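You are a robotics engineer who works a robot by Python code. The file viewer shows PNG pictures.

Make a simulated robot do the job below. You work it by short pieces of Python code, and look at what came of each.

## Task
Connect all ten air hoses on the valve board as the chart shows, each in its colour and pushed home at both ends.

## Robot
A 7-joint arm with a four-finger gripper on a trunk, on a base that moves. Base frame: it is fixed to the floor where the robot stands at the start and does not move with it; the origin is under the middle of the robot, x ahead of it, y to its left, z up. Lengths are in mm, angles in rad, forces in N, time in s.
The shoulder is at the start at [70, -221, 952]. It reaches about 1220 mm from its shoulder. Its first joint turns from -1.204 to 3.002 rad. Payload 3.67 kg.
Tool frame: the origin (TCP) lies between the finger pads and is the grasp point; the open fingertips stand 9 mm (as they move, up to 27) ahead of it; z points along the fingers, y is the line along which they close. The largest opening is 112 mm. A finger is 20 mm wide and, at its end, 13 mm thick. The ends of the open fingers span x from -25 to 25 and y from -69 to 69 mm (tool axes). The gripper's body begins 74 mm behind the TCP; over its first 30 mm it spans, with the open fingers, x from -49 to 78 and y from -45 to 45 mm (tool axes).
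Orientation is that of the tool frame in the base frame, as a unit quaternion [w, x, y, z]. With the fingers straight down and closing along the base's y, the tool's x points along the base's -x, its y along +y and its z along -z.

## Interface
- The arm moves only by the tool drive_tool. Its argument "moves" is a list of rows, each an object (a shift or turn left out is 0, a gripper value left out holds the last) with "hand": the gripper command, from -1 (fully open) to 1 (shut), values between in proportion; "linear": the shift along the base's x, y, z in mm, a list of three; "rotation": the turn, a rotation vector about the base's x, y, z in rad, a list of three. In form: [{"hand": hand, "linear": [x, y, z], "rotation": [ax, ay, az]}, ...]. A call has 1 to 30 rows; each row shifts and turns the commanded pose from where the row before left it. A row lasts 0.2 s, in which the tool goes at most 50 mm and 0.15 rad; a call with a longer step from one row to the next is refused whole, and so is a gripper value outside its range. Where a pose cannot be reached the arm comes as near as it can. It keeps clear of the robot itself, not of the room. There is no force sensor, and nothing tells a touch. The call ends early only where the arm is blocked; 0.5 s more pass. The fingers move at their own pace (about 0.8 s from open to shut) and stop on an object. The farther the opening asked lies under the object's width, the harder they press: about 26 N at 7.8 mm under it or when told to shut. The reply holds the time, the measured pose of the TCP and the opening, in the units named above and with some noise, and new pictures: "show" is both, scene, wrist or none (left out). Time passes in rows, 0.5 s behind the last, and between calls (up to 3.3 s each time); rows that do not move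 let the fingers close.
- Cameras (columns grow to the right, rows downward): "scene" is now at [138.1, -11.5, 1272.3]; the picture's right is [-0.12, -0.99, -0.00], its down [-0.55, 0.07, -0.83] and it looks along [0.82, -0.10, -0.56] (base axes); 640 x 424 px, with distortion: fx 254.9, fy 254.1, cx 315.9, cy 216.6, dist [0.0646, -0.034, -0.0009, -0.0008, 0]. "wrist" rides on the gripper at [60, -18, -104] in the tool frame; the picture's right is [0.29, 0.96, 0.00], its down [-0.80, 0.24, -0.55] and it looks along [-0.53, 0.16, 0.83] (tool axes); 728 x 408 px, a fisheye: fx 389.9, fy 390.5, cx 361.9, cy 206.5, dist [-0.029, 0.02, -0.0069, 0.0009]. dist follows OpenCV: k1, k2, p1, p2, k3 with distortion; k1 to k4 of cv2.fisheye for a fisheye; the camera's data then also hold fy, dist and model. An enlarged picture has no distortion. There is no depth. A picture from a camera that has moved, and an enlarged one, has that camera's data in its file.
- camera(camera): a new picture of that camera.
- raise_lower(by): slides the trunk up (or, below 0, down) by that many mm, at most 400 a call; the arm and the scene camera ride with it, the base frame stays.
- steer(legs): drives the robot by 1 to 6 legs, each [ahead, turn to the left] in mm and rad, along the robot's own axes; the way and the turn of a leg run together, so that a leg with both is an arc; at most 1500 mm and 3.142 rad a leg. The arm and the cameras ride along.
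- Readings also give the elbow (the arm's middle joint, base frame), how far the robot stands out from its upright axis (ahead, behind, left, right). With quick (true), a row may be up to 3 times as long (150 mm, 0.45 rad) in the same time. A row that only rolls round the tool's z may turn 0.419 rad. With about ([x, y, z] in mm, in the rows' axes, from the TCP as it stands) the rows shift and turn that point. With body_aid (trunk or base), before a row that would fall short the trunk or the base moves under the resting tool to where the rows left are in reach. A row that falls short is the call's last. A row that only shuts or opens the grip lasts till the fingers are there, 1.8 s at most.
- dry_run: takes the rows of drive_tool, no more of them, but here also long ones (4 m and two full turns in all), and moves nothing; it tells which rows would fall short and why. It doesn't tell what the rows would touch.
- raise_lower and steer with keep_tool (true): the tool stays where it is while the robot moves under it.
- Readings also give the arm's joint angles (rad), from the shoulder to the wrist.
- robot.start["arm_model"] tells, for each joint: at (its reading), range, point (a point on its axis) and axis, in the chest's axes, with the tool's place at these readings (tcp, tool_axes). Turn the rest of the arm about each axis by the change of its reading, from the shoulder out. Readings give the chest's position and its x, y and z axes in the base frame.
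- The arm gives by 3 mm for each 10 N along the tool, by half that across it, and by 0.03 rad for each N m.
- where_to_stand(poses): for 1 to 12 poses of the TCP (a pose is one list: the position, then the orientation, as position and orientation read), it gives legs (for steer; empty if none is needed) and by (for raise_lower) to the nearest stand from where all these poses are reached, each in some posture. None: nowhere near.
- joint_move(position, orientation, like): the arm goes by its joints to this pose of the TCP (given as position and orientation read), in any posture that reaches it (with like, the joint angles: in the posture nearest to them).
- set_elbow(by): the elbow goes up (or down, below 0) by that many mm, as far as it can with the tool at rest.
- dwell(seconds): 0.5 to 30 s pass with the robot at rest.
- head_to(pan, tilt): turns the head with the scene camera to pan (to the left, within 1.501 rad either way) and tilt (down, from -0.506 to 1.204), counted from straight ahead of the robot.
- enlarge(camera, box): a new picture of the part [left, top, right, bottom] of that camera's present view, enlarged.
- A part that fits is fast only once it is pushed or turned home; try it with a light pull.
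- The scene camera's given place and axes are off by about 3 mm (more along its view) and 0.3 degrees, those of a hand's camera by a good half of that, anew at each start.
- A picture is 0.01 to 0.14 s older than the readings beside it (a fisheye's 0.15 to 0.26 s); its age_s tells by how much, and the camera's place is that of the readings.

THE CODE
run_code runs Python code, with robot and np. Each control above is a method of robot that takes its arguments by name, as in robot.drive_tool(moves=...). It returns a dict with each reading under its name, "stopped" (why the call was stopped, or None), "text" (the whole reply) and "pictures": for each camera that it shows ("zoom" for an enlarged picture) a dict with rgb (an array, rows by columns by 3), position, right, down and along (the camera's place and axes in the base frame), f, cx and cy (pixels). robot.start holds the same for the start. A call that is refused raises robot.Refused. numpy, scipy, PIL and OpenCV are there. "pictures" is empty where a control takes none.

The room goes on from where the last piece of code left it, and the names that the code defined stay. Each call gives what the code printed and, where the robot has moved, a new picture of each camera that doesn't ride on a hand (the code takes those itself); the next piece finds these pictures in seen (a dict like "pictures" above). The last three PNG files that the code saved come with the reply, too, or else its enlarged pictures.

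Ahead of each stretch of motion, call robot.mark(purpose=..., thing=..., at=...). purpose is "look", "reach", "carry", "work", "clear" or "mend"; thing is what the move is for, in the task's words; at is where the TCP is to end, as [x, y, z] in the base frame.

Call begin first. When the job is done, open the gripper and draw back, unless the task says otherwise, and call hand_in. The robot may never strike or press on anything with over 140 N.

Request:
begin()

```text
The code runs in /workdir/runs/start0.
time: 0.0
position: [564.3, -469.5, 1026.6]
orientation: [0.0, -0.001, 1.0, 0.0]
finger_gap: 111.9
joint angles: [2.96, 0.007, -0.511, 1.937, 0.096, -1.044, -0.553]
elbow: [196.2, -242.7, 1459.9]
trunk travel left (down, up): [-400.0, 440.0]
robot x, y, heading: [-1.6, -2.0, 0.002]
stands out: [632.0, 280.0, 300.0, 546.0]
chest position: [-0.1, -2.3, 951.9]
chest axes: [[1.0, 0.0, -0.0001], [0.0, 1.0, 0.0004], [0.0001, -0.0004, 1.0]]
head pan, tilt: [-0.124, 0.593]
at 0 s; pictures: scene
```

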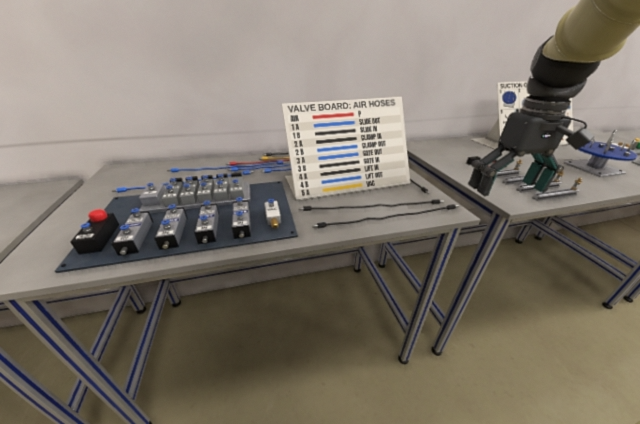

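```python
import json
s=robot.start
print({k:v for k,v in s.items() if k not in('pictures',)})
for k,p in s['pictures'].items():
    print(k,{a:b for a,b in p.items() if a!='rgb'})
from PIL import Image
r=robot.enlarge(camera='scene',box=[270,85,430,205]); Image.fromarray(r['pictures']['zoom']['rgb']).save('a.png')
print({a:b for a,b in r['pictures']['zoom'].items() if a!='rgb'}, r['pictures']['zoom']['rgb'].shape)
r=robot.enlarge(camera='scene',box=[45,140,305,285]); Image.fromarray(r['pictures']['zoom']['rgb']).save('b.png')
r=robot.enlarge(camera='scene',box=[280,150,480,250]); Image.fromarray(r['pictures']['zoom']['rgb']).save('c.png')
```

```text
{'stopped': None, 'text': 'time: 0.0\nposition: [564.3, -469.5, 1026.6]\norientation: [0.0, -0.001, 1.0, 0.0]\nfinger_gap: 111.9\njoint angles: [2.96, 0.007, -0.511, 1.937, 0.096, -1.044, -0.553]\nelbow: [196.2, -242.7, 1459.9]\ntrunk travel left (down, up): [-400.0, 440.0]\nrobot x, y, heading: [-1.6, -2.0, 0.002]\nstands out: [632.0, 280.0, 300.0, 546.0]\nchest position: [-0.1, -2.3, 951.9]\nchest axes: [[1.0, 0.0, -0.0001], [0.0, 1.0, 0.0004], [0.0001, -0.0004, 1.0]]\nhead pan, tilt: [-0.124, 0.593]', 'time': 0.0, 'position': [564.3, -469.5, 1026.6], 'orientation': [0.0, -0.001, 1.0, 0.0], 'finger_gap': 111.9, 'joint angles': [2.96, 0.007, -0.511, 1.937, 0.096, -1.044, -0.553], 'elbow': [196.2, -242.7, 1459.9], 'trunk travel left (down, up)': [-400.0, 440.0], 'robot x, y, heading': [-1.6, -2.0, 0.002], 'stands out': [632.0, 280.0, 300.0, 546.0], 'chest position': [-0.1, -2.3, 951.9], 'chest axes': [[1.0, 0.0, -0.0001], [0.0, 1.0, 0.0004], [0.0001, -0.0004, 1.0]], 'head pan, tilt': [-0.124, 0.593], 'arm_model': {'at': [2.96008, 0.00663, -0.51173, 1.93819, 0.09599, -1.04371, -0.55414], 'range': [[-1.15192, 2.96706], [-0.40143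, 2.56563], [-2.56563, 2.56563], [0.03491, 2.51327], [-2.86234, 2.86234], [-2.00713, 2.00713], [-3.00197, 3.00197]], 'point': [[69.9, -135.8, 0.1], [69.9, -221.1, 0.2], [98.0, -222.1, 153.6], [195.1, -242.2, 505.8], [325.4, -318.8, 460.0], [565.3, -467.2, 295.8], [565.3, -467.3, 240.8]], 'axis': [[0.0, -1.0, 0.0004], [0.9836, -0.0001, -0.1805], [0.1805, -0.0062, 0.9836], [0.4827, 0.8718, -0.0831], [0.735, -0.4549, -0.5029], [-0.5261, -0.8504, 0.0003], [0.0, -0.0004, -1.0]], 'slides': [False, False, False, False, False, False, False], 'tcp': [565.3, -467.3, 74.3], 'tool_axes': [[-1.0, 0.0, 0.0], [0.0, 1.0, -0.0004], [0.0, -0.0004, -1.0]]}}
scene {'position': array([ 138.1,  -11.5, 1272.3]), 'right': array([-1.239e-01, -9.923e-01, -4.000e-04]), 'down': array([-0.5547,  0.0696, -0.8291]), 'along': array([ 0.8228, -0.1025, -0.5591]), 'f': 254.9, 'cx': 315.9, 'cy': 216.6, 'fy': 254.1, 'dist': array([ 0.0646, -0.034 , -0.0009, -0.0008,  0.    ]), 'model': 'radial', 'age_s': 0.111}
wrist {'position': array([ 504.2, -486.1, 1129.3]), 'right': array([-2.859e-01,  9.583e-01,  2.000e-04]), 'down': array([0.7979, 0.238 , 0.5538]), 'along': array([ 0.5307,  0.1585, -0.8326]), 'f': 389.9, 'cx': 361.9, 'cy': 206.5, 'fy': 390.5, 'dist': array([-0.029 ,  0.02  , -0.0069,  0.0009]), 'model': 'fisheye', 'age_s': 0.177}
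{'position': array([ 138.1,  -11.5, 1272.3]), 'right': array([-1.239e-01, -9.923e-01, -4.000e-04]), 'down': array([-0.5547,  0.0696, -0.8291]), 'along': array([ 0.8228, -0.1025, -0.5591]), 'f': 909.2, 'cx': 200.1, 'cy': 463.1, 'age_s': 0.111} (422, 640, 3)
at 0 s; pictures: a.png, b.png, c.png
```

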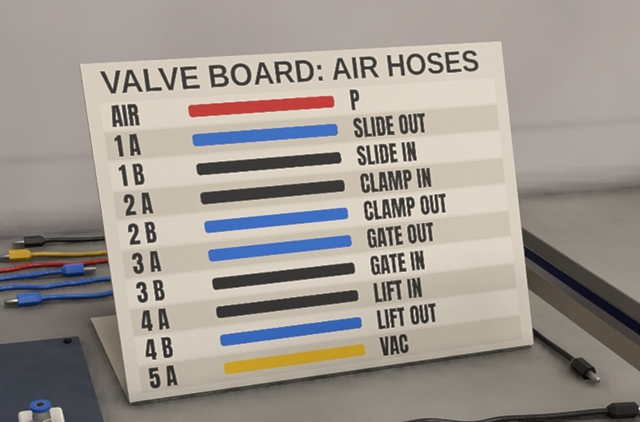

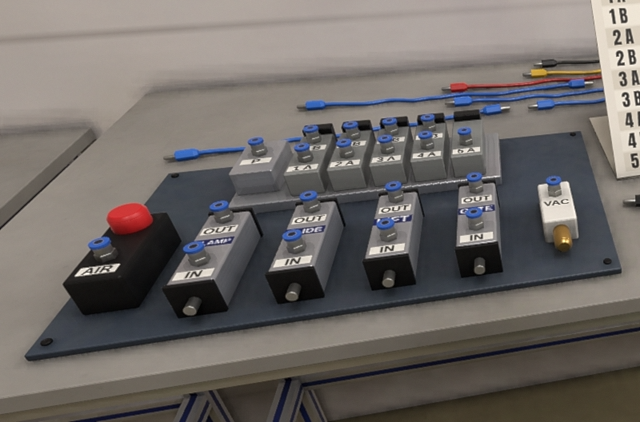

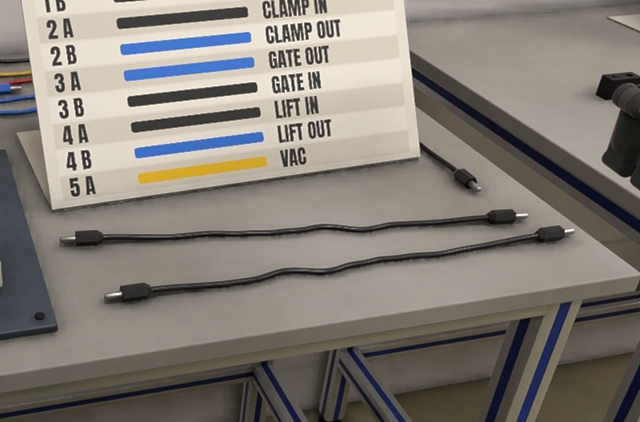

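```python
def zoom(box,name=None,cam='scene'):
    r=robot.enlarge(camera=cam,box=box); p=r['pictures']['zoom']
    if name: Image.fromarray(p['rgb']).save(name)
    return p
z1=zoom([130,165,260,235],'a.png'); z2=zoom([100,195,230,265],'b.png'); z3=zoom([160,140,300,200],'c.png')
```

```text
at 0 s; pictures: a.png, b.png, c.png
```

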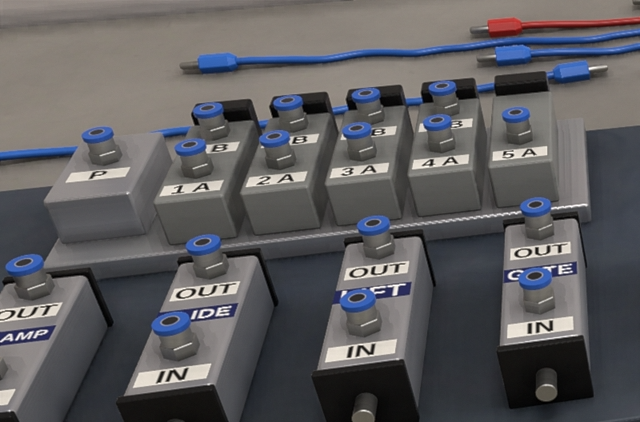

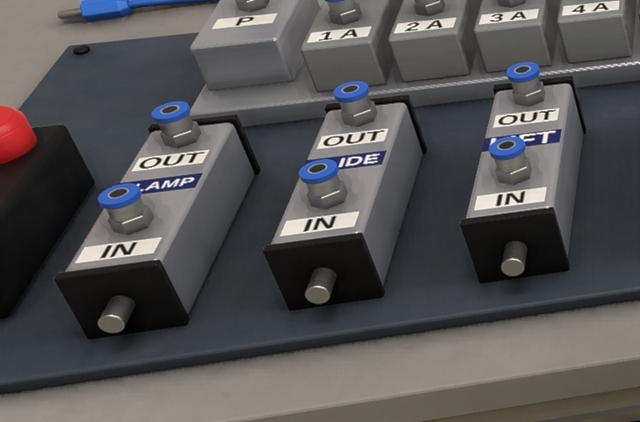

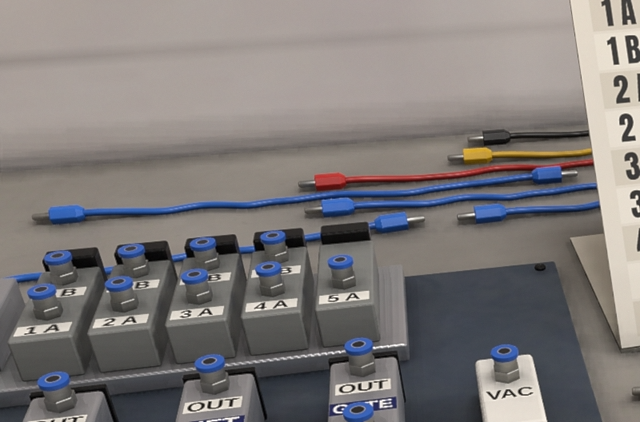

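```python
r=robot.camera(camera='wrist'); w0=r['pictures']['wrist']; Image.fromarray(w0['rgb']).save('a.png')
r=robot.camera(camera='scene'); s0=r['pictures']['scene']; Image.fromarray(s0['rgb']).resize((1280,848),Image.LANCZOS).save('b.png')
print(r['text'])
```

```text
taken
at 0 s; pictures: a.png, b.png
```

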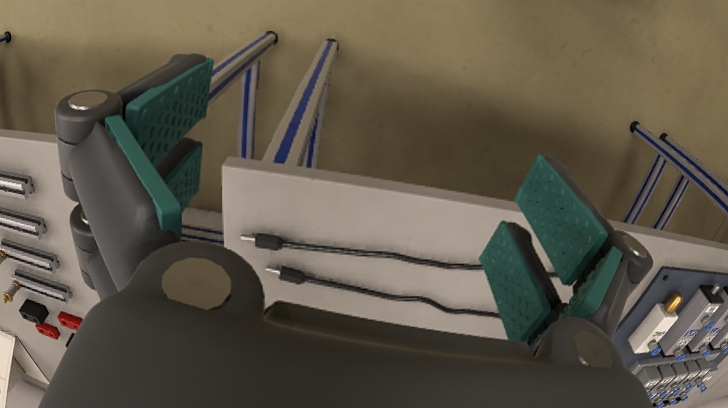

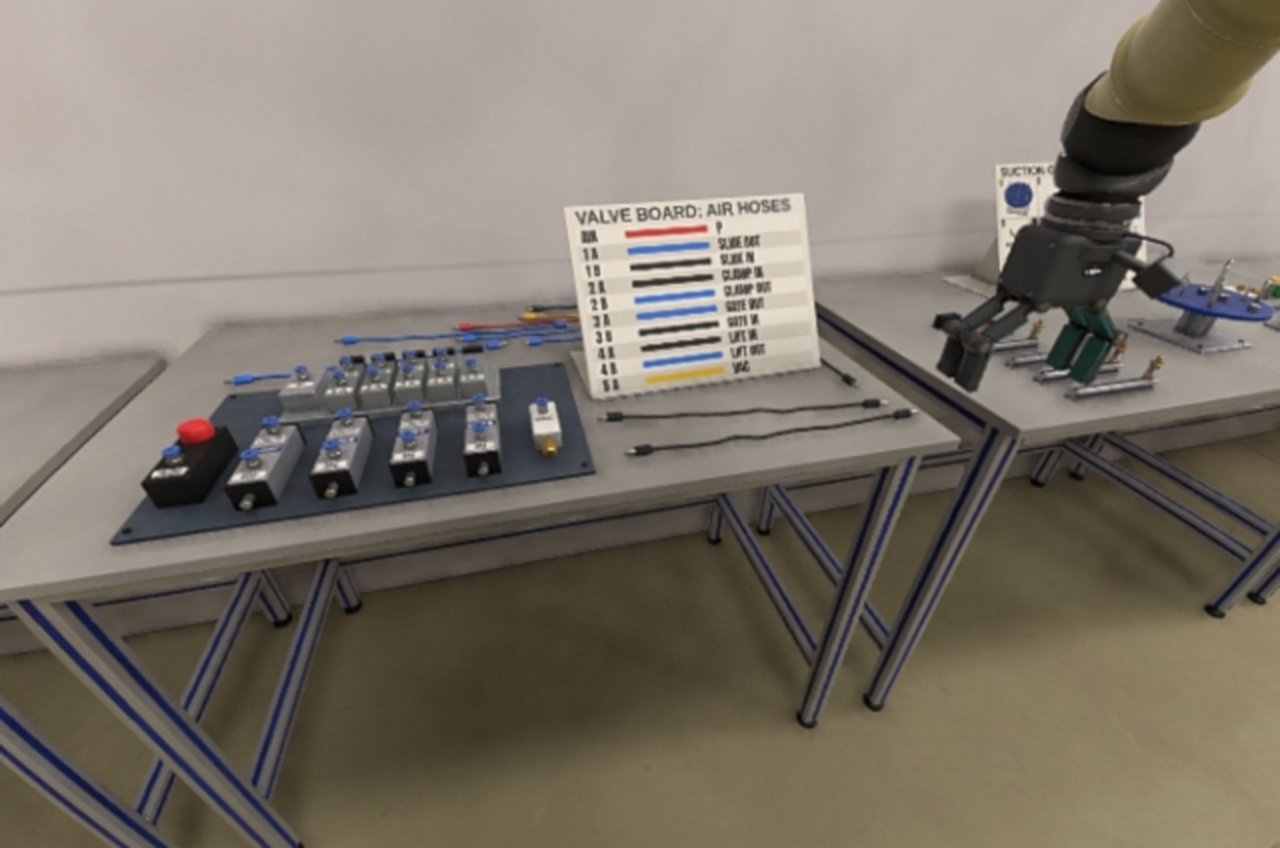

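```python
import cv2
from scipy.spatial.transform import Rotation as Rot
from PIL import ImageDraw
np.set_printoptions(precision=2,suppress=True,linewidth=160)
def camR(p):
    R=np.array([p['right'],p['down'],p['along']],float).T
    u,s_,vt=np.linalg.svd(R); return u@vt
def camK(p): return np.array([[p['f'],0,p['cx']],[0,p.get('fy',p['f']),p['cy']],[0,0,1.]])
def ray(p,uv):
    pt=np.array([[uv]],float); m=p.get('model')
    if m=='fisheye': n=cv2.fisheye.undistortPoints(pt,camK(p),np.array(p['dist'],float))[0,0]
    elif m=='radial': n=cv2.undistortPointsIter(pt,camK(p),np.array(p['dist'],float),None,None,(3,100,1e-9))[0,0]
    else: n=np.array([(uv[0]-p['cx'])/p['f'],(uv[1]-p['cy'])/p.get('fy',p['f'])])
    d=camR(p)@np.array([n[0],n[1],1.]); return np.array(p['position'],float),d/np.linalg.norm(d)
def proj(p,P):
    P=np.atleast_2d(np.array(P,float)); c=(P-np.array(p['position']))@camR(p); m=p.get('model')
    if m=='fisheye': uv=cv2.fisheye.projectPoints(c[None],np.zeros(3),np.zeros(3),camK(p),np.array(p['dist'],float))[0][0]
    elif m=='radial': uv=cv2.projectPoints(c,np.zeros(3),np.zeros(3),camK(p),np.array(p['dist'],float))[0][:,0]
    else: uv=np.c_[c[:,0]/c[:,2]*p['f']+p['cx'],c[:,1]/c[:,2]*p.get('fy',p['f'])+p['cy']]
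    return uv if len(uv)>1 else uv[0]
def onz(p,uv,z):
    o,d=ray(p,uv); return o+d*(z-o[2])/d[2]
def tri(obs):
    A=np.zeros((3,3));b=np.zeros(3);rs=[]
    for p,uv in obs:
        o,d=ray(p,uv);M=np.eye(3)-np.outer(d,d);A+=M;b+=M@o;rs.append((o,M))
    X=np.linalg.solve(A,b); return X,[round(float(np.linalg.norm(M@(X-o))),2) for o,M in rs]
def save(p,name,sc=1,pts=None,grid=0):
    im=Image.fromarray(p['rgb'])
    if sc!=1: im=im.resize((int(im.width*sc),int(im.height*sc)),Image.LANCZOS)
    d=ImageDraw.Draw(im)
    if pts is not None:
        for q in np.atleast_2d(pts):
            x,y=(q[0]+.5)*sc,(q[1]+.5)*sc; d.line([x-4,y,x+4,y],fill=(255,0,255)); d.line([x,y-4,x,y+4],fill=(255,0,255))
    im.save(name)
zw=zoom([210,140,350,300],'a.png','wrist'); zs=zoom([400,180,500,240],'b.png'); zw2=zoom([600,260,728,408],'c.png','wrist')
for z in(zw,zs,zw2): print({a:b for a,b in z.items() if a!='rgb'},z['rgb'].shape)
```

```text
{'position': array([ 504.2, -486.1, 1129.3]), 'right': array([-0.29,  0.96,  0.  ]), 'down': array([0.8 , 0.24, 0.55]), 'along': array([ 0.53,  0.16, -0.83]), 'f': 1649.2, 'cx': 736.8, 'cy': 300.5, 'age_s': 0.177} (728, 728, 3)
{'position': array([ 138.1,  -11.5, 1272.3]), 'right': array([-0.12, -0.99, -0.  ]), 'down': array([-0.55,  0.07, -0.83]), 'along': array([ 0.82, -0.1 , -0.56]), 'f': 1689.4, 'cx': -553.8, 'cy': 254.2, 'age_s': 0.111} (422, 640, 3)
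{'position': array([ 504.2, -486.1, 1129.3]), 'right': array([-0.29,  0.96,  0.  ]), 'down': array([0.8 , 0.24, 0.55]), 'along': array([ 0.53,  0.16, -0.83]), 'f': 757.2, 'cx': -540.4, 'cy': -45.1, 'age_s': 0.177} (728, 728, 3)
at 0 s; pictures: a.png, b.png, c.png
```

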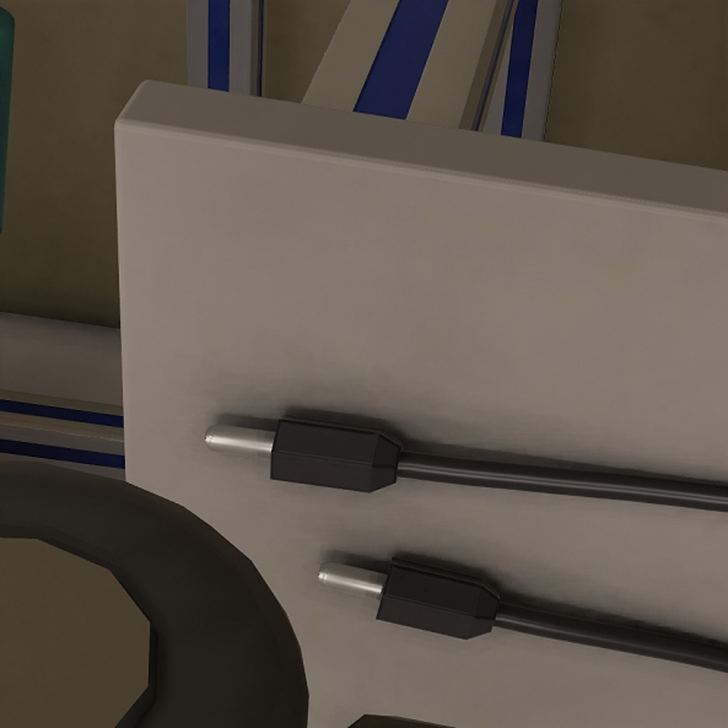

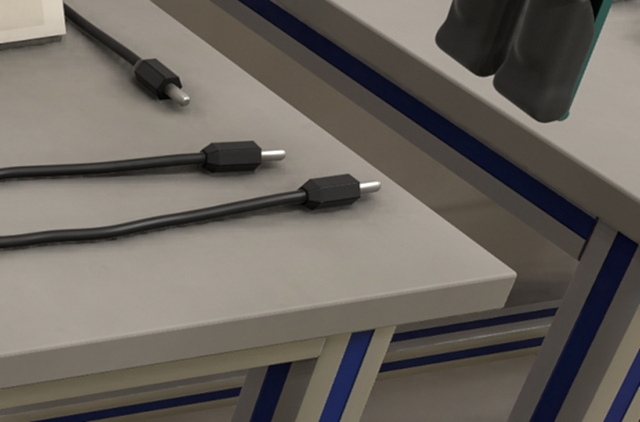

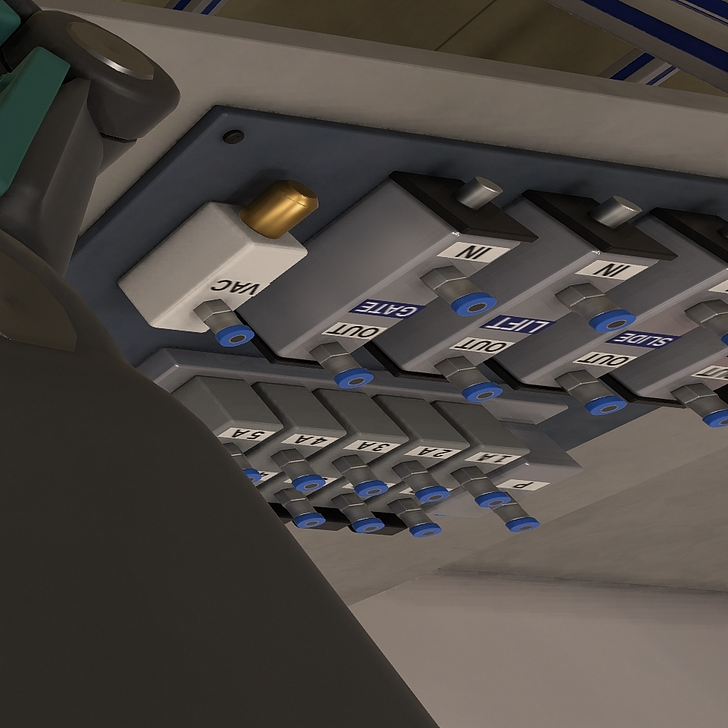

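```python
print('corner',tri([(zw,(116,123)),(zs,(516,273))]))
print('tip1',tri([(zw,(205,437)),(zs,(381,186))]))
print('tip2',tri([(zw,(319,575)),(zs,(286,154))]))
print('tail1',tri([(zw,(399,463)),(zs,(303,197))]))
for n,a,b in [('GATE IN',(474,303),(535,275)),('GATE OUT',(354,379),(536,204)),('LIFT IN',(612,319),(357,296)),('LIFT OUT',(483,392),(374,222)),('SLIDE OUT',(606,406),(204,243)),('4A',(308,482),(438,120)),('3A',(370,488),(357,128)),('2A',(432,493),(275,136)),('1A',(492,499),(190,145)),('P',(523,524),(98,133))]:
    print(n,tri([(zw2,a),(z1,b)]))
```

```text
corner (array([ 682.5 , -555.83,  848.64]), [4.55, 4.55])
tip1 (array([ 749.67, -530.66,  854.22]), [3.8, 3.8])
tip2 (array([ 782.53, -501.55,  854.25]), [3.76, 3.76])
tail1 (array([ 745.75, -489.72,  853.51]), [3.96, 3.96])
GATE IN (array([705.39, 114.25, 910.05]), [4.74, 4.74])
GATE OUT (array([779.66, 122.8 , 909.92]), [4.33, 4.33])
LIFT IN (array([696.12, 198.82, 910.05]), [5.17, 5.17])
LIFT OUT (array([769.54, 206.79, 910.26]), [4.61, 4.61])
SLIDE OUT (array([760.38, 291.43, 909.84]), [3.97, 3.97])
4A (array([877.01, 191.19, 917.15]), [4.72, 4.72])
3A (array([872.42, 237.42, 917.04]), [4.66, 4.66])
2A (array([866.48, 282.67, 917.33]), [4.88, 4.88])
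1A (array([861.83, 329.11, 917.09]), [4.59, 4.59])
P (array([884.64, 388.51, 917.26]), [4.52, 4.52])
at 0 s; pictures: none, as the robot has not moved
```

```python
def tiles(cam,box,w=106,h=70):
    out=[]
    nx=int(np.ceil((box[2]-box[0])/(w*0.9))); ny=int(np.ceil((box[3]-box[1])/(h*0.9)))
    for x in np.linspace(box[0],box[2]-w,nx):
        for y in np.linspace(box[1],box[3]-h,ny):
            out.append(robot.enlarge(camera=cam,box=[int(x),int(y),int(x)+w,int(y)+h])['pictures']['zoom'])
    return out
def ortho(pics,z,xr,yr,res=1.0,name=None,grid=100,pts=None):
    xs=np.arange(xr[1],xr[0],-res); ys=np.arange(yr[1],yr[0],-res)
    X,Y=np.meshgrid(xs,ys,indexing='ij'); P=np.c_[X.ravel(),Y.ravel(),np.full(X.size,z)]
    out=np.zeros((X.size,3),np.uint8); best=np.full(X.size,-1e9)
    for p in pics:
        uv=proj(p,P); H,W=p['rgb'].shape[:2]
        sc=np.minimum(np.minimum(uv[:,0],W-1-uv[:,0]),np.minimum(uv[:,1],H-1-uv[:,1]))
        sc[((P-p['position'])@p['along'])<0]=-1e9
        m=(sc>0)&(sc>best)
        im=cv2.remap(p['rgb'],uv[:,0].reshape(X.shape).astype(np.float32),uv[:,1].reshape(X.shape).astype(np.float32),cv2.INTER_LINEAR).reshape(-1,3)
        out[m]=im[m]; best[m]=sc[m]
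    im=Image.fromarray(out.reshape(X.shape+(3,))); d=ImageDraw.Draw(im)
    if grid:
        for x in np.arange(np.ceil(xr[0]/grid)*grid,xr[1],grid):
            r_=(xr[1]-x)/res; d.text((2,r_-10),str(int(x)),fill=(255,255,0))
            for y in np.arange(np.ceil(yr[0]/grid)*grid,yr[1],grid):
                c_=(yr[1]-y)/res; d.line([c_-3,r_,c_+3,r_],fill=(255,255,0)); d.line([c_,r_-3,c_,r_+3],fill=(255,255,0))
        for y in np.arange(np.ceil(yr[0]/grid)*grid,yr[1],grid): d.text(((yr[1]-y)/res+2,2),str(int(y)),fill=(255,255,0))
    if pts is not None:
        for q in pts:
            c_,r_=(yr[1]-q[1])/res,(xr[1]-q[0])/res; d.ellipse([c_-2,r_-2,c_+2,r_+2],outline=(255,0,255))
    if name: im.save(name)
    return im
T0=tiles('scene',[0,135,490,310])
im=ortho(T0,852,(500,1450),(-650,750),1.0,'a.png')
```

```text
at 0 s; pictures: a.png
```

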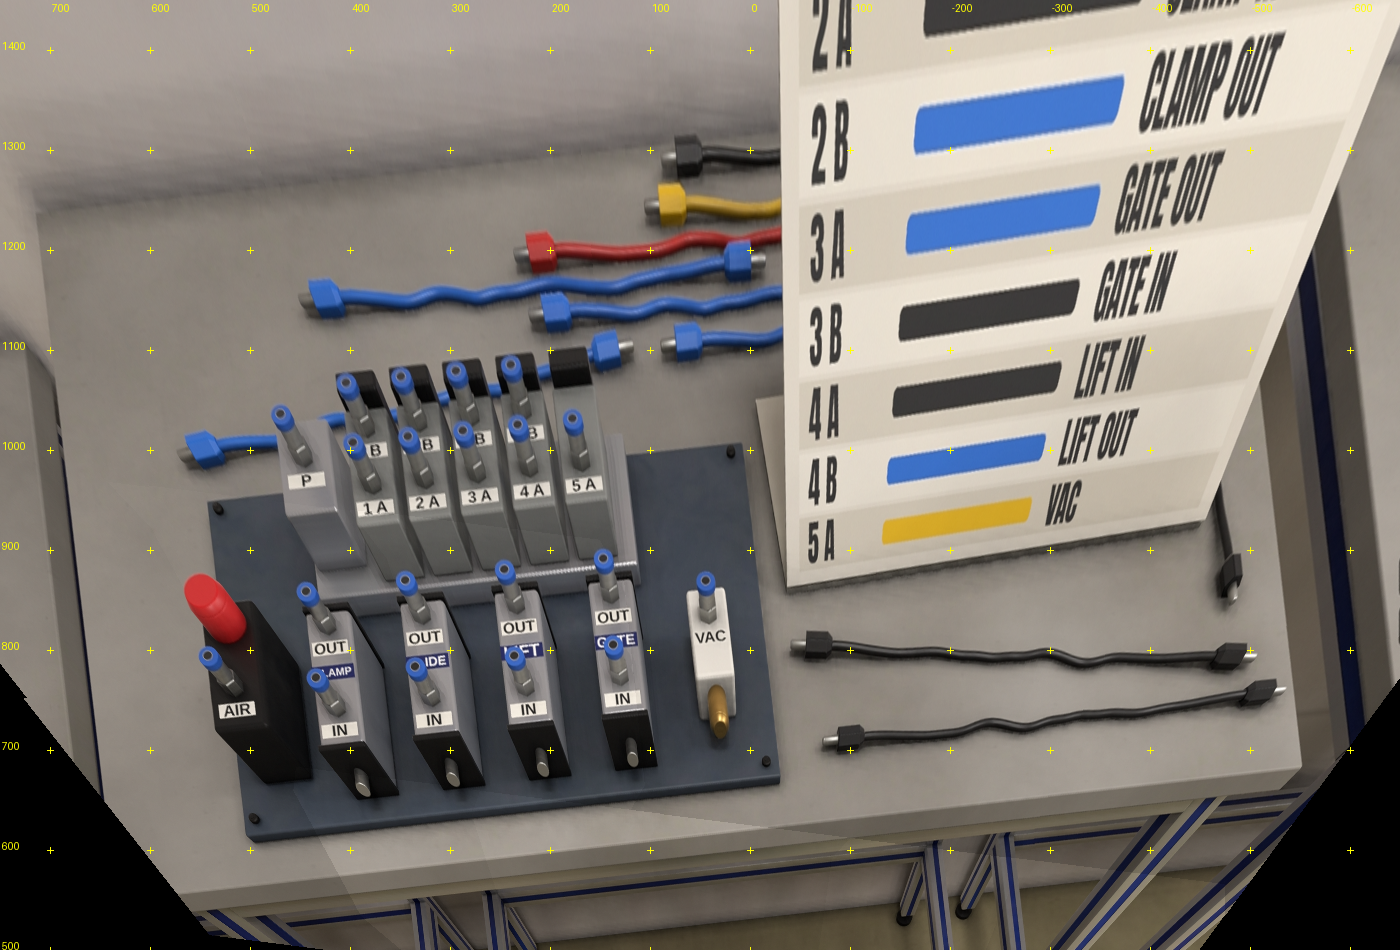

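```python
AM=robot.start['arm_model']
q_at=np.array(AM['at']); q_rng=np.array(AM['range']); a_pt=np.array(AM['point']); a_ax=np.array(AM['axis']); a_ax/=np.linalg.norm(a_ax,axis=1)[:,None]
tcp0=np.array(AM['tcp']); R0=np.array(AM['tool_axes']).T
def rodr(k,t):
    K=np.array([[0,-k[2],k[1]],[k[2],0,-k[0]],[-k[1],k[0],0]]); return np.eye(3)+np.sin(t)*K+(1-np.cos(t))*K@K
def fk(q):
    R=np.eye(3);t=np.zeros(3);pts=[];axs=[]
    for i in range(7):
        pts.append(R@a_pt[i]+t); axs.append(R@a_ax[i])
        Ri=rodr(a_ax[i],q[i]-q_at[i]); t=t+R@(a_pt[i]-Ri@a_pt[i]); R=R@Ri
    return R@tcp0+t,R@R0,np.array(pts),np.array(axs)
def ik(p,Rt,q0,it=60,elb=None):
    q=np.array(q0,float)
    for k in range(it):
        x,R,pts,axs=fk(q); e=np.r_[(p-x)/300,Rot.from_matrix(Rt@R.T).as_rotvec()]
        if np.linalg.norm(e)<1e-3: break
        J=np.r_[np.cross(axs,x-pts).T/300,axs.T]
        free=np.ones(7,bool)
        for _ in range(3):
            Jf=J*free; dq=Jf.T@np.linalg.solve(Jf@Jf.T+1e-3*np.eye(6),e)
            bad=((q<=q_rng[:,0]+1e-6)&(dq<0))|((q>=q_rng[:,1]-1e-6)&(dq>0))
            if not bad.any(): break
            free&=~bad
        dq*=min(1,0.4/np.abs(dq).max()); q=np.clip(q+dq,q_rng[:,0],q_rng[:,1])
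    return q,np.linalg.norm(e)
print(fk(q_at)[0],fk(q_at)[2])
zc=zoom([270,85,430,205])
bl=onz(zc,(130,402),848);br=onz(zc,(534,347),848);print(bl,br,np.linalg.norm(bl-br))
for z in(1080,1100,1120,1140,1160):
    a=onz(zc,(80,64),z);b=onz(zc,(501,41),z);print(z,a,b,np.linalg.norm(a-b))
print('base back-left',onz(zc,(92,317),850))
zf=zoom([640,300,720,360],'a.png','wrist')
print(robot.dry_run(moves=[{'linear':[100,0,0]}])['text'])
```

```text
[ 565.3 -467.3   74.3] [[  69.9 -135.8    0.1]
 [  69.9 -221.1    0.2]
 [  98.  -222.1  153.6]
 [ 195.1 -242.2  505.8]
 [ 325.4 -318.8  460. ]
 [ 565.3 -467.2  295.8]
 [ 565.3 -467.3  240.8]]
[871.17 -37.36 848.  ] [ 931.86 -456.82  848.  ] 423.83454046425504
1080 [1205.37  -13.45 1080.  ] [1284.85 -522.61 1080.  ] 515.3265795179648
1100 [1094.37  -13.24 1100.  ] [1165.58 -469.45 1100.  ] 461.73047140377173
1120 [ 983.37  -13.04 1120.  ] [1046.32 -416.29 1120.  ] 408.1343632895788
1140 [ 872.37  -12.84 1140.  ] [ 927.05 -363.14 1140.  ] 354.538255175386
1160 [ 761.37  -12.64 1160.  ] [ 807.78 -309.98 1160.  ] 300.942147061193
base back-left [1057.14   -7.24  850.  ]
every row is in reach
at 0 s; pictures: scene, a.png
```

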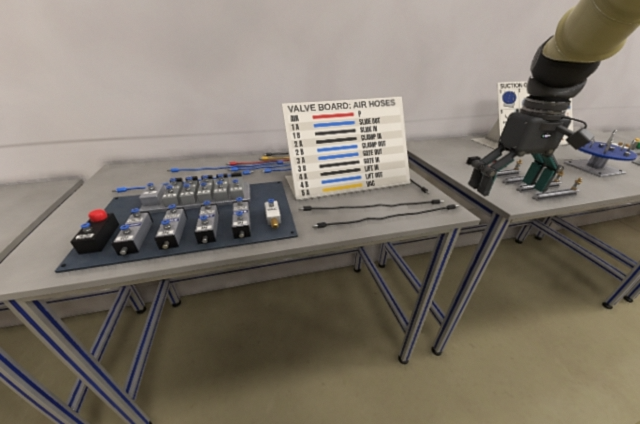

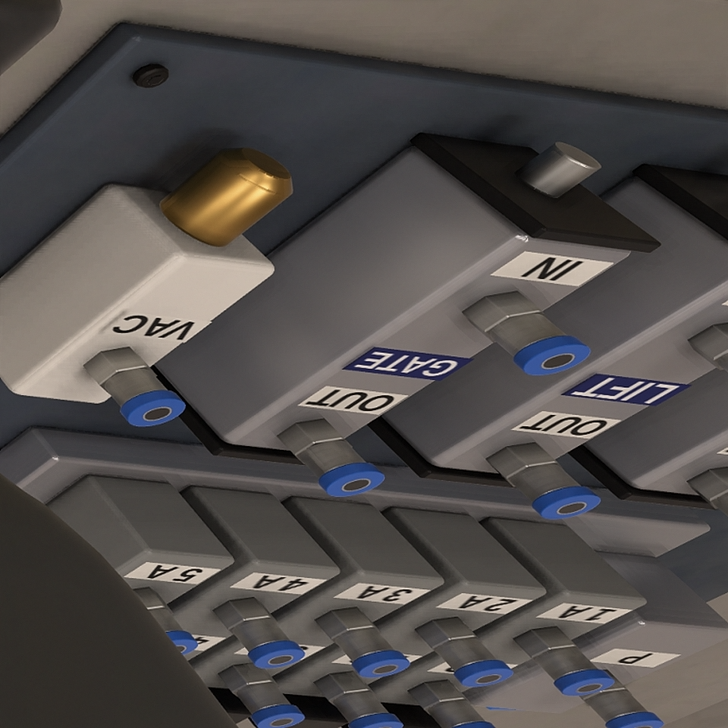

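```python
Z=np.array([0,0,1.])
def unit(v): v=np.array(v,float); return v/np.linalg.norm(v)
def az(d): d=np.radians(d); return np.array([np.cos(d),np.sin(d),0])
def Rgrasp(a,h,th):
    # a: plug's tip direction, h: side of the plug on which the hand lies; camera side (+x) towards h/tip
    th=np.radians(th); a=unit(a); h=unit(h-a*(h@a))
    z=np.sin(th)*a-np.cos(th)*h; x=np.cos(th)*a+np.sin(th)*h
    return np.c_[x,np.cross(z,x),z]
pf=onz(zf,(556,358),910); print(pf,[proj(zf,pf-[0,0,d]) for d in(16,18,20,22)], np.linalg.norm(onz(zf,(524,364),910)-onz(zf,(590,350),910)))
rng=np.random.default_rng(0)
def seg_d(P,a,b):
    t=np.clip(((P-a)@(b-a))/((b-a)@(b-a)),0,1); return np.linalg.norm(P-(a+t[:,None]*(b-a)),axis=1)
chartP=np.array([(1-t)*((1-s_)*np.array([871,-37,848])+s_*np.array([932,-457,848]))+t*((1-s_)*np.array([1016,-13,1114])+s_*np.array([1082,-432,1114])) for t in np.linspace(0,1,12) for s_ in np.linspace(0,1,18)])
def sols(p,R,stand,n=30):
    Rb=rodr(Z,np.radians(stand[2])); c=np.array([stand[0],stand[1],stand[3]]); out=[]
    for i in range(n):
        q,e=ik(Rb.T@(np.array(p)-c),Rb.T@R,rng.uniform(q_rng[:,0],q_rng[:,1]) if i%2 else q_at+rng.normal(0,.6,7)*[1,1,1,.5,2,1,3])
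        if e<2e-3:
            x,_,pts,_=fk(q); W=pts@Rb.T+c
            cl=min(seg_d(chartP,W[3],W[5]).min(),seg_d(chartP,W[5],np.array(p)).min(),seg_d(chartP,W[1],W[3]).min())
            out.append((q,W[3],cl,np.minimum(q-q_rng[:,0],q_rng[:,1]-q).min()))
    return out
TH=55
P_={'H1L':([1000,540,870],az(100),Z),'H1R':([1100,150,870],az(-75),Z),'H3L':([1137,190,870],az(92),Z),'H4L':([1107,55,870],az(92),Z),'yelL':([1245,70,870],az(90),Z),'blkL':([1293,55,870],az(90),Z),
'frontL':([710,-105,870],az(92),Z),'sideblk':([880,-480,870],az(186),Z),
'Bback':([915,280,945],-Z,az(6)),'Afront':([860,280,945],-Z,az(186)),'INfront':([680,280,940],-Z,az(186)),'INleft':([690,200,940],-Z,az(96)),'INright':([690,200,940],-Z,az(-84))}
import time;t0=time.time()
for stand in [(300,380,6,1250),(330,450,20,1250)]:
    print(stand)
    for k,(p,a,h) in P_.items():
        S_=[s_ for s_ in sols(p,Rgrasp(a,h,TH),stand,24) if s_[1][2]>1100]
        if S_:
            b=max(S_,key=lambda s_:min(s_[2],120)+100*min(s_[3],.3)); print('  ',k,len(S_),b[0],b[1].round(),round(b[2]),round(b[3],2))
        else: print('  ',k,None)
print(time.time()-t0)
```

```text
[700.88 106.   910.  ] [array([498.55, 309.71]), array([491.64, 303.91]), array([484.79, 298.15]), array([478.  , 292.44])] 16.15498980857691
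(300, 380, 6, 1250)
   H1L 17 [ 1.67  0.5   0.92  1.7  -0.12 -0.38  1.43] [ 884.   -5. 1273.] 164 0.81
   H1R 14 [ 1.99  0.06  0.23  1.67 -1.54 -1.18 -0.38] [ 882.  198. 1429.] 260 0.46
   H3L 19 [ 1.95  0.35 -0.04  1.42  0.97 -1.1   0.58] [ 876.   36. 1396.] 51 0.75
code7:24: RuntimeWarning: divide by zero encountered in scalar divide
  dq*=min(1,0.4/np.abs(dq).max()); q=np.clip(q+dq,q_rng[:,0],q_rng[:,1])
   H4L 16 [ 1.85  0.19 -0.52  1.38  1.29 -1.52  0.37] [ 898.  102. 1362.] 22 0.49
   yelL 15 [ 1.48  0.02 -1.1   0.9   1.99 -1.87  0.73] [ 910.  178. 1186.] 77 0.13
   blkL 18 [ 1.49  0.21 -0.81  0.57  1.73 -1.72  0.88] [ 903.   86. 1184.] 34 0.29
   frontL 18 [ 2.45  0.89 -0.71  1.98  0.51 -1.03  0.1 ] [ 655. -226. 1471.] 171 0.52
   sideblk 16 [ 1.65  0.68 -0.54  0.79 -0.21 -1.54 -0.81] [ 821. -130. 1252.] 14 0.47
   Bback 16 [ 1.94  0.6   0.81  1.82 -0.84 -1.36 -2.32] [ 842.  -59. 1387.] 207 0.65
   Afront None
   INfront None
   INleft None
   INright None
(330, 450, 20, 1250)
   H1L 16 [ 1.77  0.94  0.76  1.95 -0.14 -0.31  1.34] [ 916.   -3. 1290.] 161 0.56
   H1R 13 [ 2.05  0.07 -0.24  1.91 -1.52 -0.78 -0.19] [ 933.  389. 1459.] 260 0.47
   H3L 18 [ 1.9   0.33 -0.63  1.56  1.37 -1.52  0.26] [ 976.  249. 1380.] 120 0.49
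   H4L 14 [ 1.96  0.59 -0.63  1.46  1.13 -1.5   0.25] [ 953.  116. 1381.] 41 0.5
   yelL 17 [ 1.69  0.47 -0.75  1.07 -1.67  1.73 -2.64] [ 985.  181. 1277.] 112 0.28
   blkL 18 [ 1.61  0.54 -0.71  0.83  1.5  -1.74  0.65] [ 979.  147. 1239.] 105 0.26
   frontL 17 [ 2.25  0.95 -1.12  1.87  0.77 -1.38 -0.32] [ 833.  -72. 1412.] 171 0.63
   sideblk 15 [ 1.59  1.08 -0.54  0.66 -0.25 -1.52 -0.92] [ 847.  -94. 1224.] 13 0.49
   Bback 21 [ 2.37  0.72  0.14  2.05 -0.68 -1.08 -2.56] [ 871.   53. 1507.] 267 0.44
   Afront None
   INfront None
   INleft None
   INright None
8.630804538726807
at 0 s; pictures: none, as the robot has not moved
```

```python
robot.mark(purpose='look',thing='valve board and air hoses',at=[564,-470,1376])
r=robot.raise_lower(by=350); print(r['text'])
r=robot.head_to(pan=0.0,tilt=0.95); print(r['text'])
s1=r['pictures']['scene']; print({a:b for a,b in s1.items() if a!='rgb'})
w1=robot.camera(camera='wrist')['pictures']['wrist']; save(w1,'a.png')
```

```text
time: 4.9
position: [565.5, -467.9, 1376.0]
orientation: [-0.001, -0.001, 1.0, 0.001]
finger_gap: 111.9
joint angles: [2.96, 0.007, -0.511, 1.939, 0.096, -1.044, -0.555]
elbow: [195.0, -244.8, 1808.3]
trunk travel left (down, up): [-750.0, 90.0]
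robot x, y, heading: [-1.6, -2.0, 0.002]
stands out: [632.0, 280.0, 300.0, 547.0]
chest position: [-0.5, -1.6, 1302.3]
chest axes: [[1.0, 0.0, -0.0001], [0.0, 1.0, 0.0003], [0.0001, -0.0003, 1.0]]
head pan, tilt: [-0.124, 0.593]
time: 6.1
position: [565.6, -468.1, 1376.5]
orientation: [0.0, -0.001, 1.0, 0.0]
finger_gap: 111.9
joint angles: [2.96, 0.007, -0.511, 1.937, 0.096, -1.044, -0.555]
elbow: [195.0, -244.8, 1808.3]
trunk travel left (down, up): [-750.0, 90.0]
robot x, y, heading: [-1.6, -2.0, 0.002]
stands out: [632.0, 280.0, 300.0, 547.0]
chest position: [-0.4, -1.7, 1302.3]
chest axes: [[1.0, 0.0, -0.0001], [0.0, 1.0, 0.0004], [0.0001, -0.0004, 1.0]]
head pan, tilt: [0.002, 0.948]
{'position': array([ 123. ,   -0.5, 1593.4]), 'right': array([ 0., -1., -0.]), 'down': array([-0.81, -0.  , -0.58]), 'along': array([ 0.58,  0.  , -0.81]), 'f': 254.9, 'cx': 315.9, 'cy': 216.6, 'fy': 254.1, 'dist': array([ 0.06, -0.03, -0.  , -0.  ,  0.  ]), 'model': 'radial', 'age_s': 0.114}
at 6 s; pictures: scene, a.png
```

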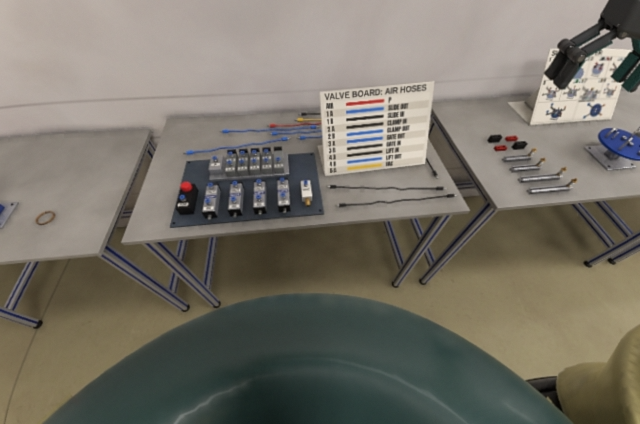

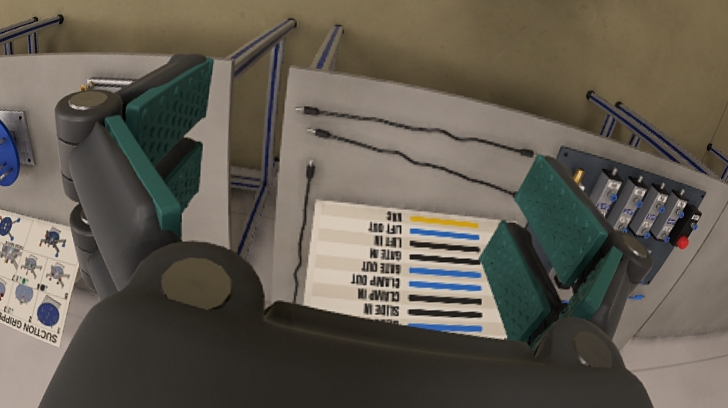

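```python
T1=tiles('scene',[110,105,480,255])
im=ortho(T1,852,(500,1450),(-650,800),1.0,'a.png')
zl=zoom([100,220,260,325],'b.png')
for uv in [(217,304),(185,308),(395,285),(423,282)]: print(onz(s1,uv,0))
for uv in [(122,241),(469,209),(168,116)]: print(onz(s1,uv,848))
W1=tiles('wrist',[280,60,728,330],122,68)
```

```text
[607.12 603.65   0.  ]
[585.51 788.38   0.  ]
[ 726.01 -505.58    0.  ]
[ 747.64 -687.64    0.  ]
[557.78 637.07 848.  ]
[ 691.88 -552.71  848.  ]
[1260.39  719.67  848.  ]
at 6 s; pictures: a.png, b.png
```

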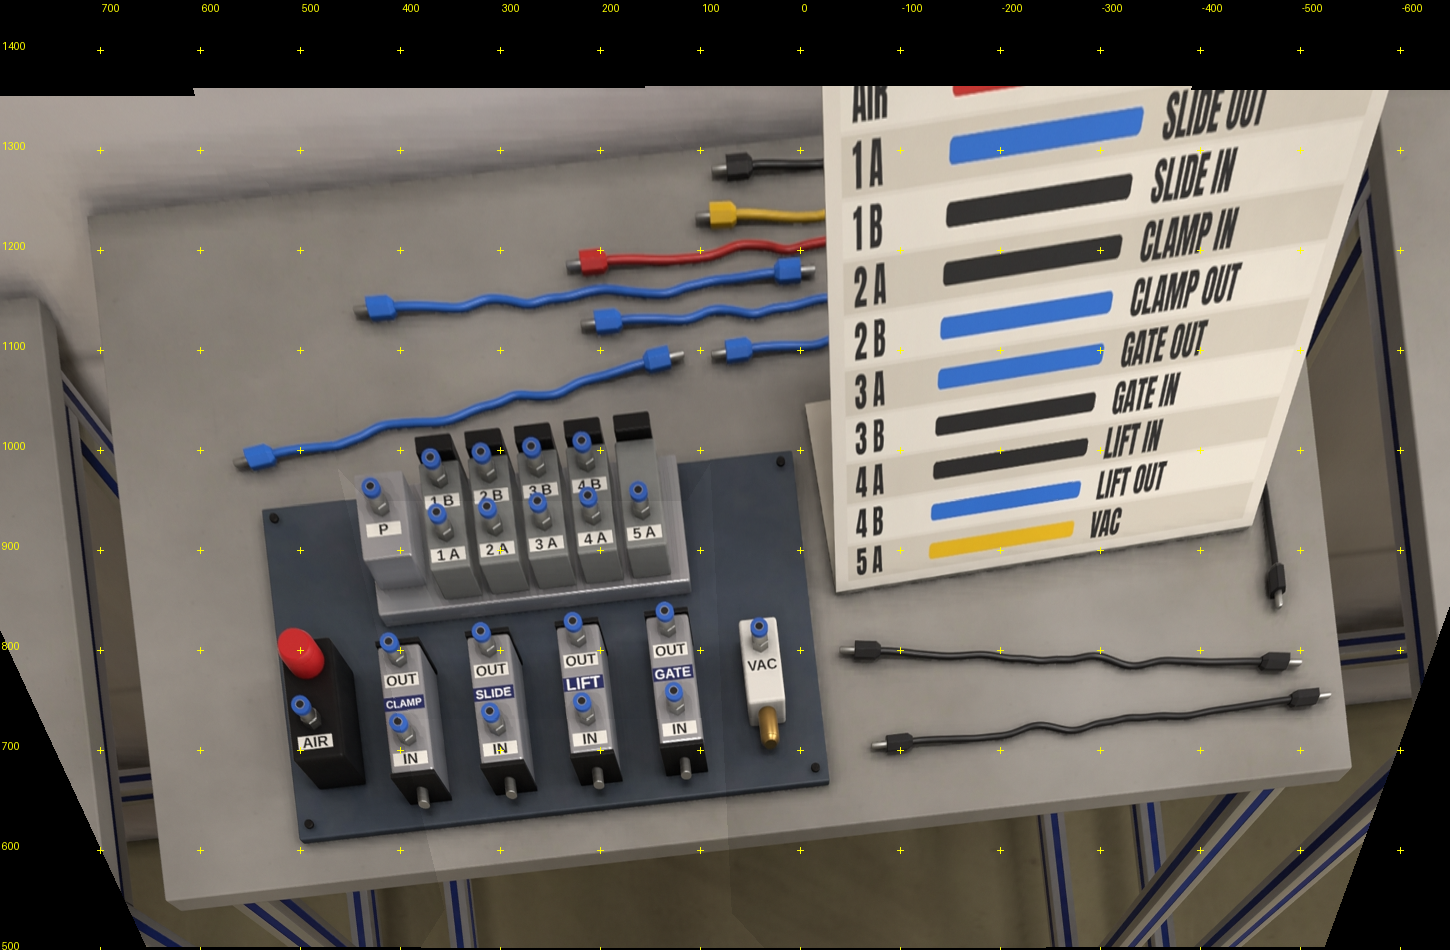

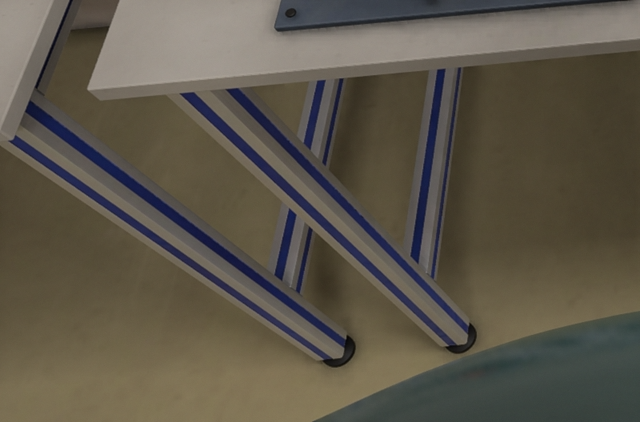

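```python
robot.mark(purpose='reach',thing='air hoses on the valve board',at=[860,-5,1376])
r=robot.steer(legs=[[0,1.18],[332,0],[162,-1.075]]); print(r['text'])
s2=r['pictures']['scene']; print({a:b for a,b in s2.items() if a!='rgb'})
w2=robot.camera(camera='wrist')['pictures']['wrist']; save(w2,'a.png')
```

```text
time: 14.1
position: [862.7, -2.6, 1376.1]
orientation: [0.001, -0.052, 0.999, 0.0]
finger_gap: 111.9
joint angles: [2.96, 0.007, -0.511, 1.937, 0.094, -1.044, -0.553]
elbow: [468.1, 182.2, 1808.8]
trunk travel left (down, up): [-750.0, 90.0]
robot x, y, heading: [250.3, 403.1, 0.105]
stands out: [633.0, 280.0, 300.0, 546.0]
chest position: [250.7, 403.9, 1300.9]
chest axes: [[0.9945, 0.1044, -0.0005], [-0.1044, 0.9945, -0.0001], [0.0005, 0.0001, 1.0]]
head pan, tilt: [0.002, 0.948]
{'position': array([ 373.5,  416.4, 1593.4]), 'right': array([ 0.11, -0.99,  0.  ]), 'down': array([-0.81, -0.09, -0.58]), 'along': array([ 0.58,  0.06, -0.81]), 'f': 254.9, 'cx': 315.9, 'cy': 216.6, 'fy': 254.1, 'dist': array([ 0.06, -0.03, -0.  , -0.  ,  0.  ]), 'model': 'radial', 'age_s': 0.118}
at 14 s; pictures: scene, a.png
```

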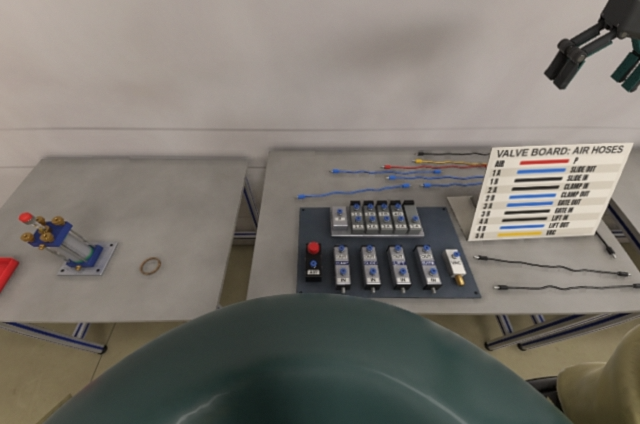

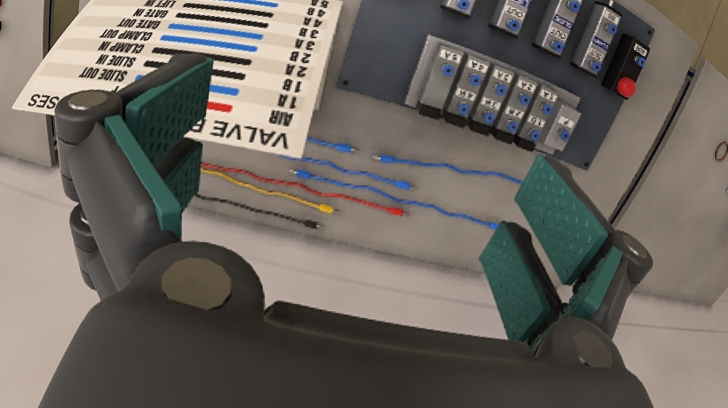

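```python
def quatR(q): return Rot.from_quat([q[1],q[2],q[3],q[0]]).as_matrix()
def Rquat(R): q=Rot.from_matrix(R).as_quat(); return [float(q[3]),float(q[0]),float(q[1]),float(q[2])]
for pic,pos,ori in [(w0,[564.3,-469.5,1026.6],[0,-.001,1,0]),(w1,[565.6,-468.1,1376.5],[0,-.001,1,0]),(w2,[862.7,-2.6,1376.1],[.001,-.052,.999,0])]:
    R=quatR(ori); print(R.T@(pic['position']-np.array(pos)), np.round((R.T@camR(pic)).T.ravel(),4).tolist())
print([robot.camera(camera='wrist')['pictures']['wrist']['position'] for i in range(3)])
ub=az(6.2); vb=az(96.2)
F={}
for i,n in enumerate(['CLAMP','SLIDE','LIFT','GATE']):
    F[n+' IN']=np.array([700,112,910.])+vb*85*(3-i); F[n+' OUT']=F[n+' IN']+ub*75
for i in range(5):
    F['%dA'%(i+1)]=np.array([857,327,917.])-vb*46*i
    if i<4: F['%dB'%(i+1)]=F['%dA'%(i+1)]+ub*50
F['P']=np.array([880,386,917.]); F['AIR']=np.array([692,458,912.]); F['VAC']=np.array([774,38,903.])
T2=tiles('scene',[285,135,520,305]); 
W2=tiles('wrist',[150,0,680,250],122,68)
a=ortho(T2,913,(620,1000),(-20,560),0.5,None,pts=F.values()); b=ortho(W2,913,(620,1000),(-20,560),0.5,None,pts=F.values())
a.save('a.png'); b.save('b.png')
```

```text
[  60.13  -16.48 -102.7 ] [0.284, 0.9588, -0.0002, -0.7984, 0.2364, -0.5538, -0.531, 0.1574, 0.8326]
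[  60.13  -16.38 -102.2 ] [0.2855, 0.9584, -0.0013, -0.7977, 0.2369, -0.5545, -0.5311, 0.1594, 0.8322]
[  59.76  -17.78 -104.72] [0.288, 0.9576, -0.0016, -0.7986, 0.2392, -0.5522, -0.5284, 0.1604, 0.8337]
[array([ 804.9,  -26.5, 1480.7]), array([ 804.9,  -26.5, 1480.7]), array([ 804.9,  -26.5, 1480.7])]
at 14 s; pictures: a.png, b.png
```

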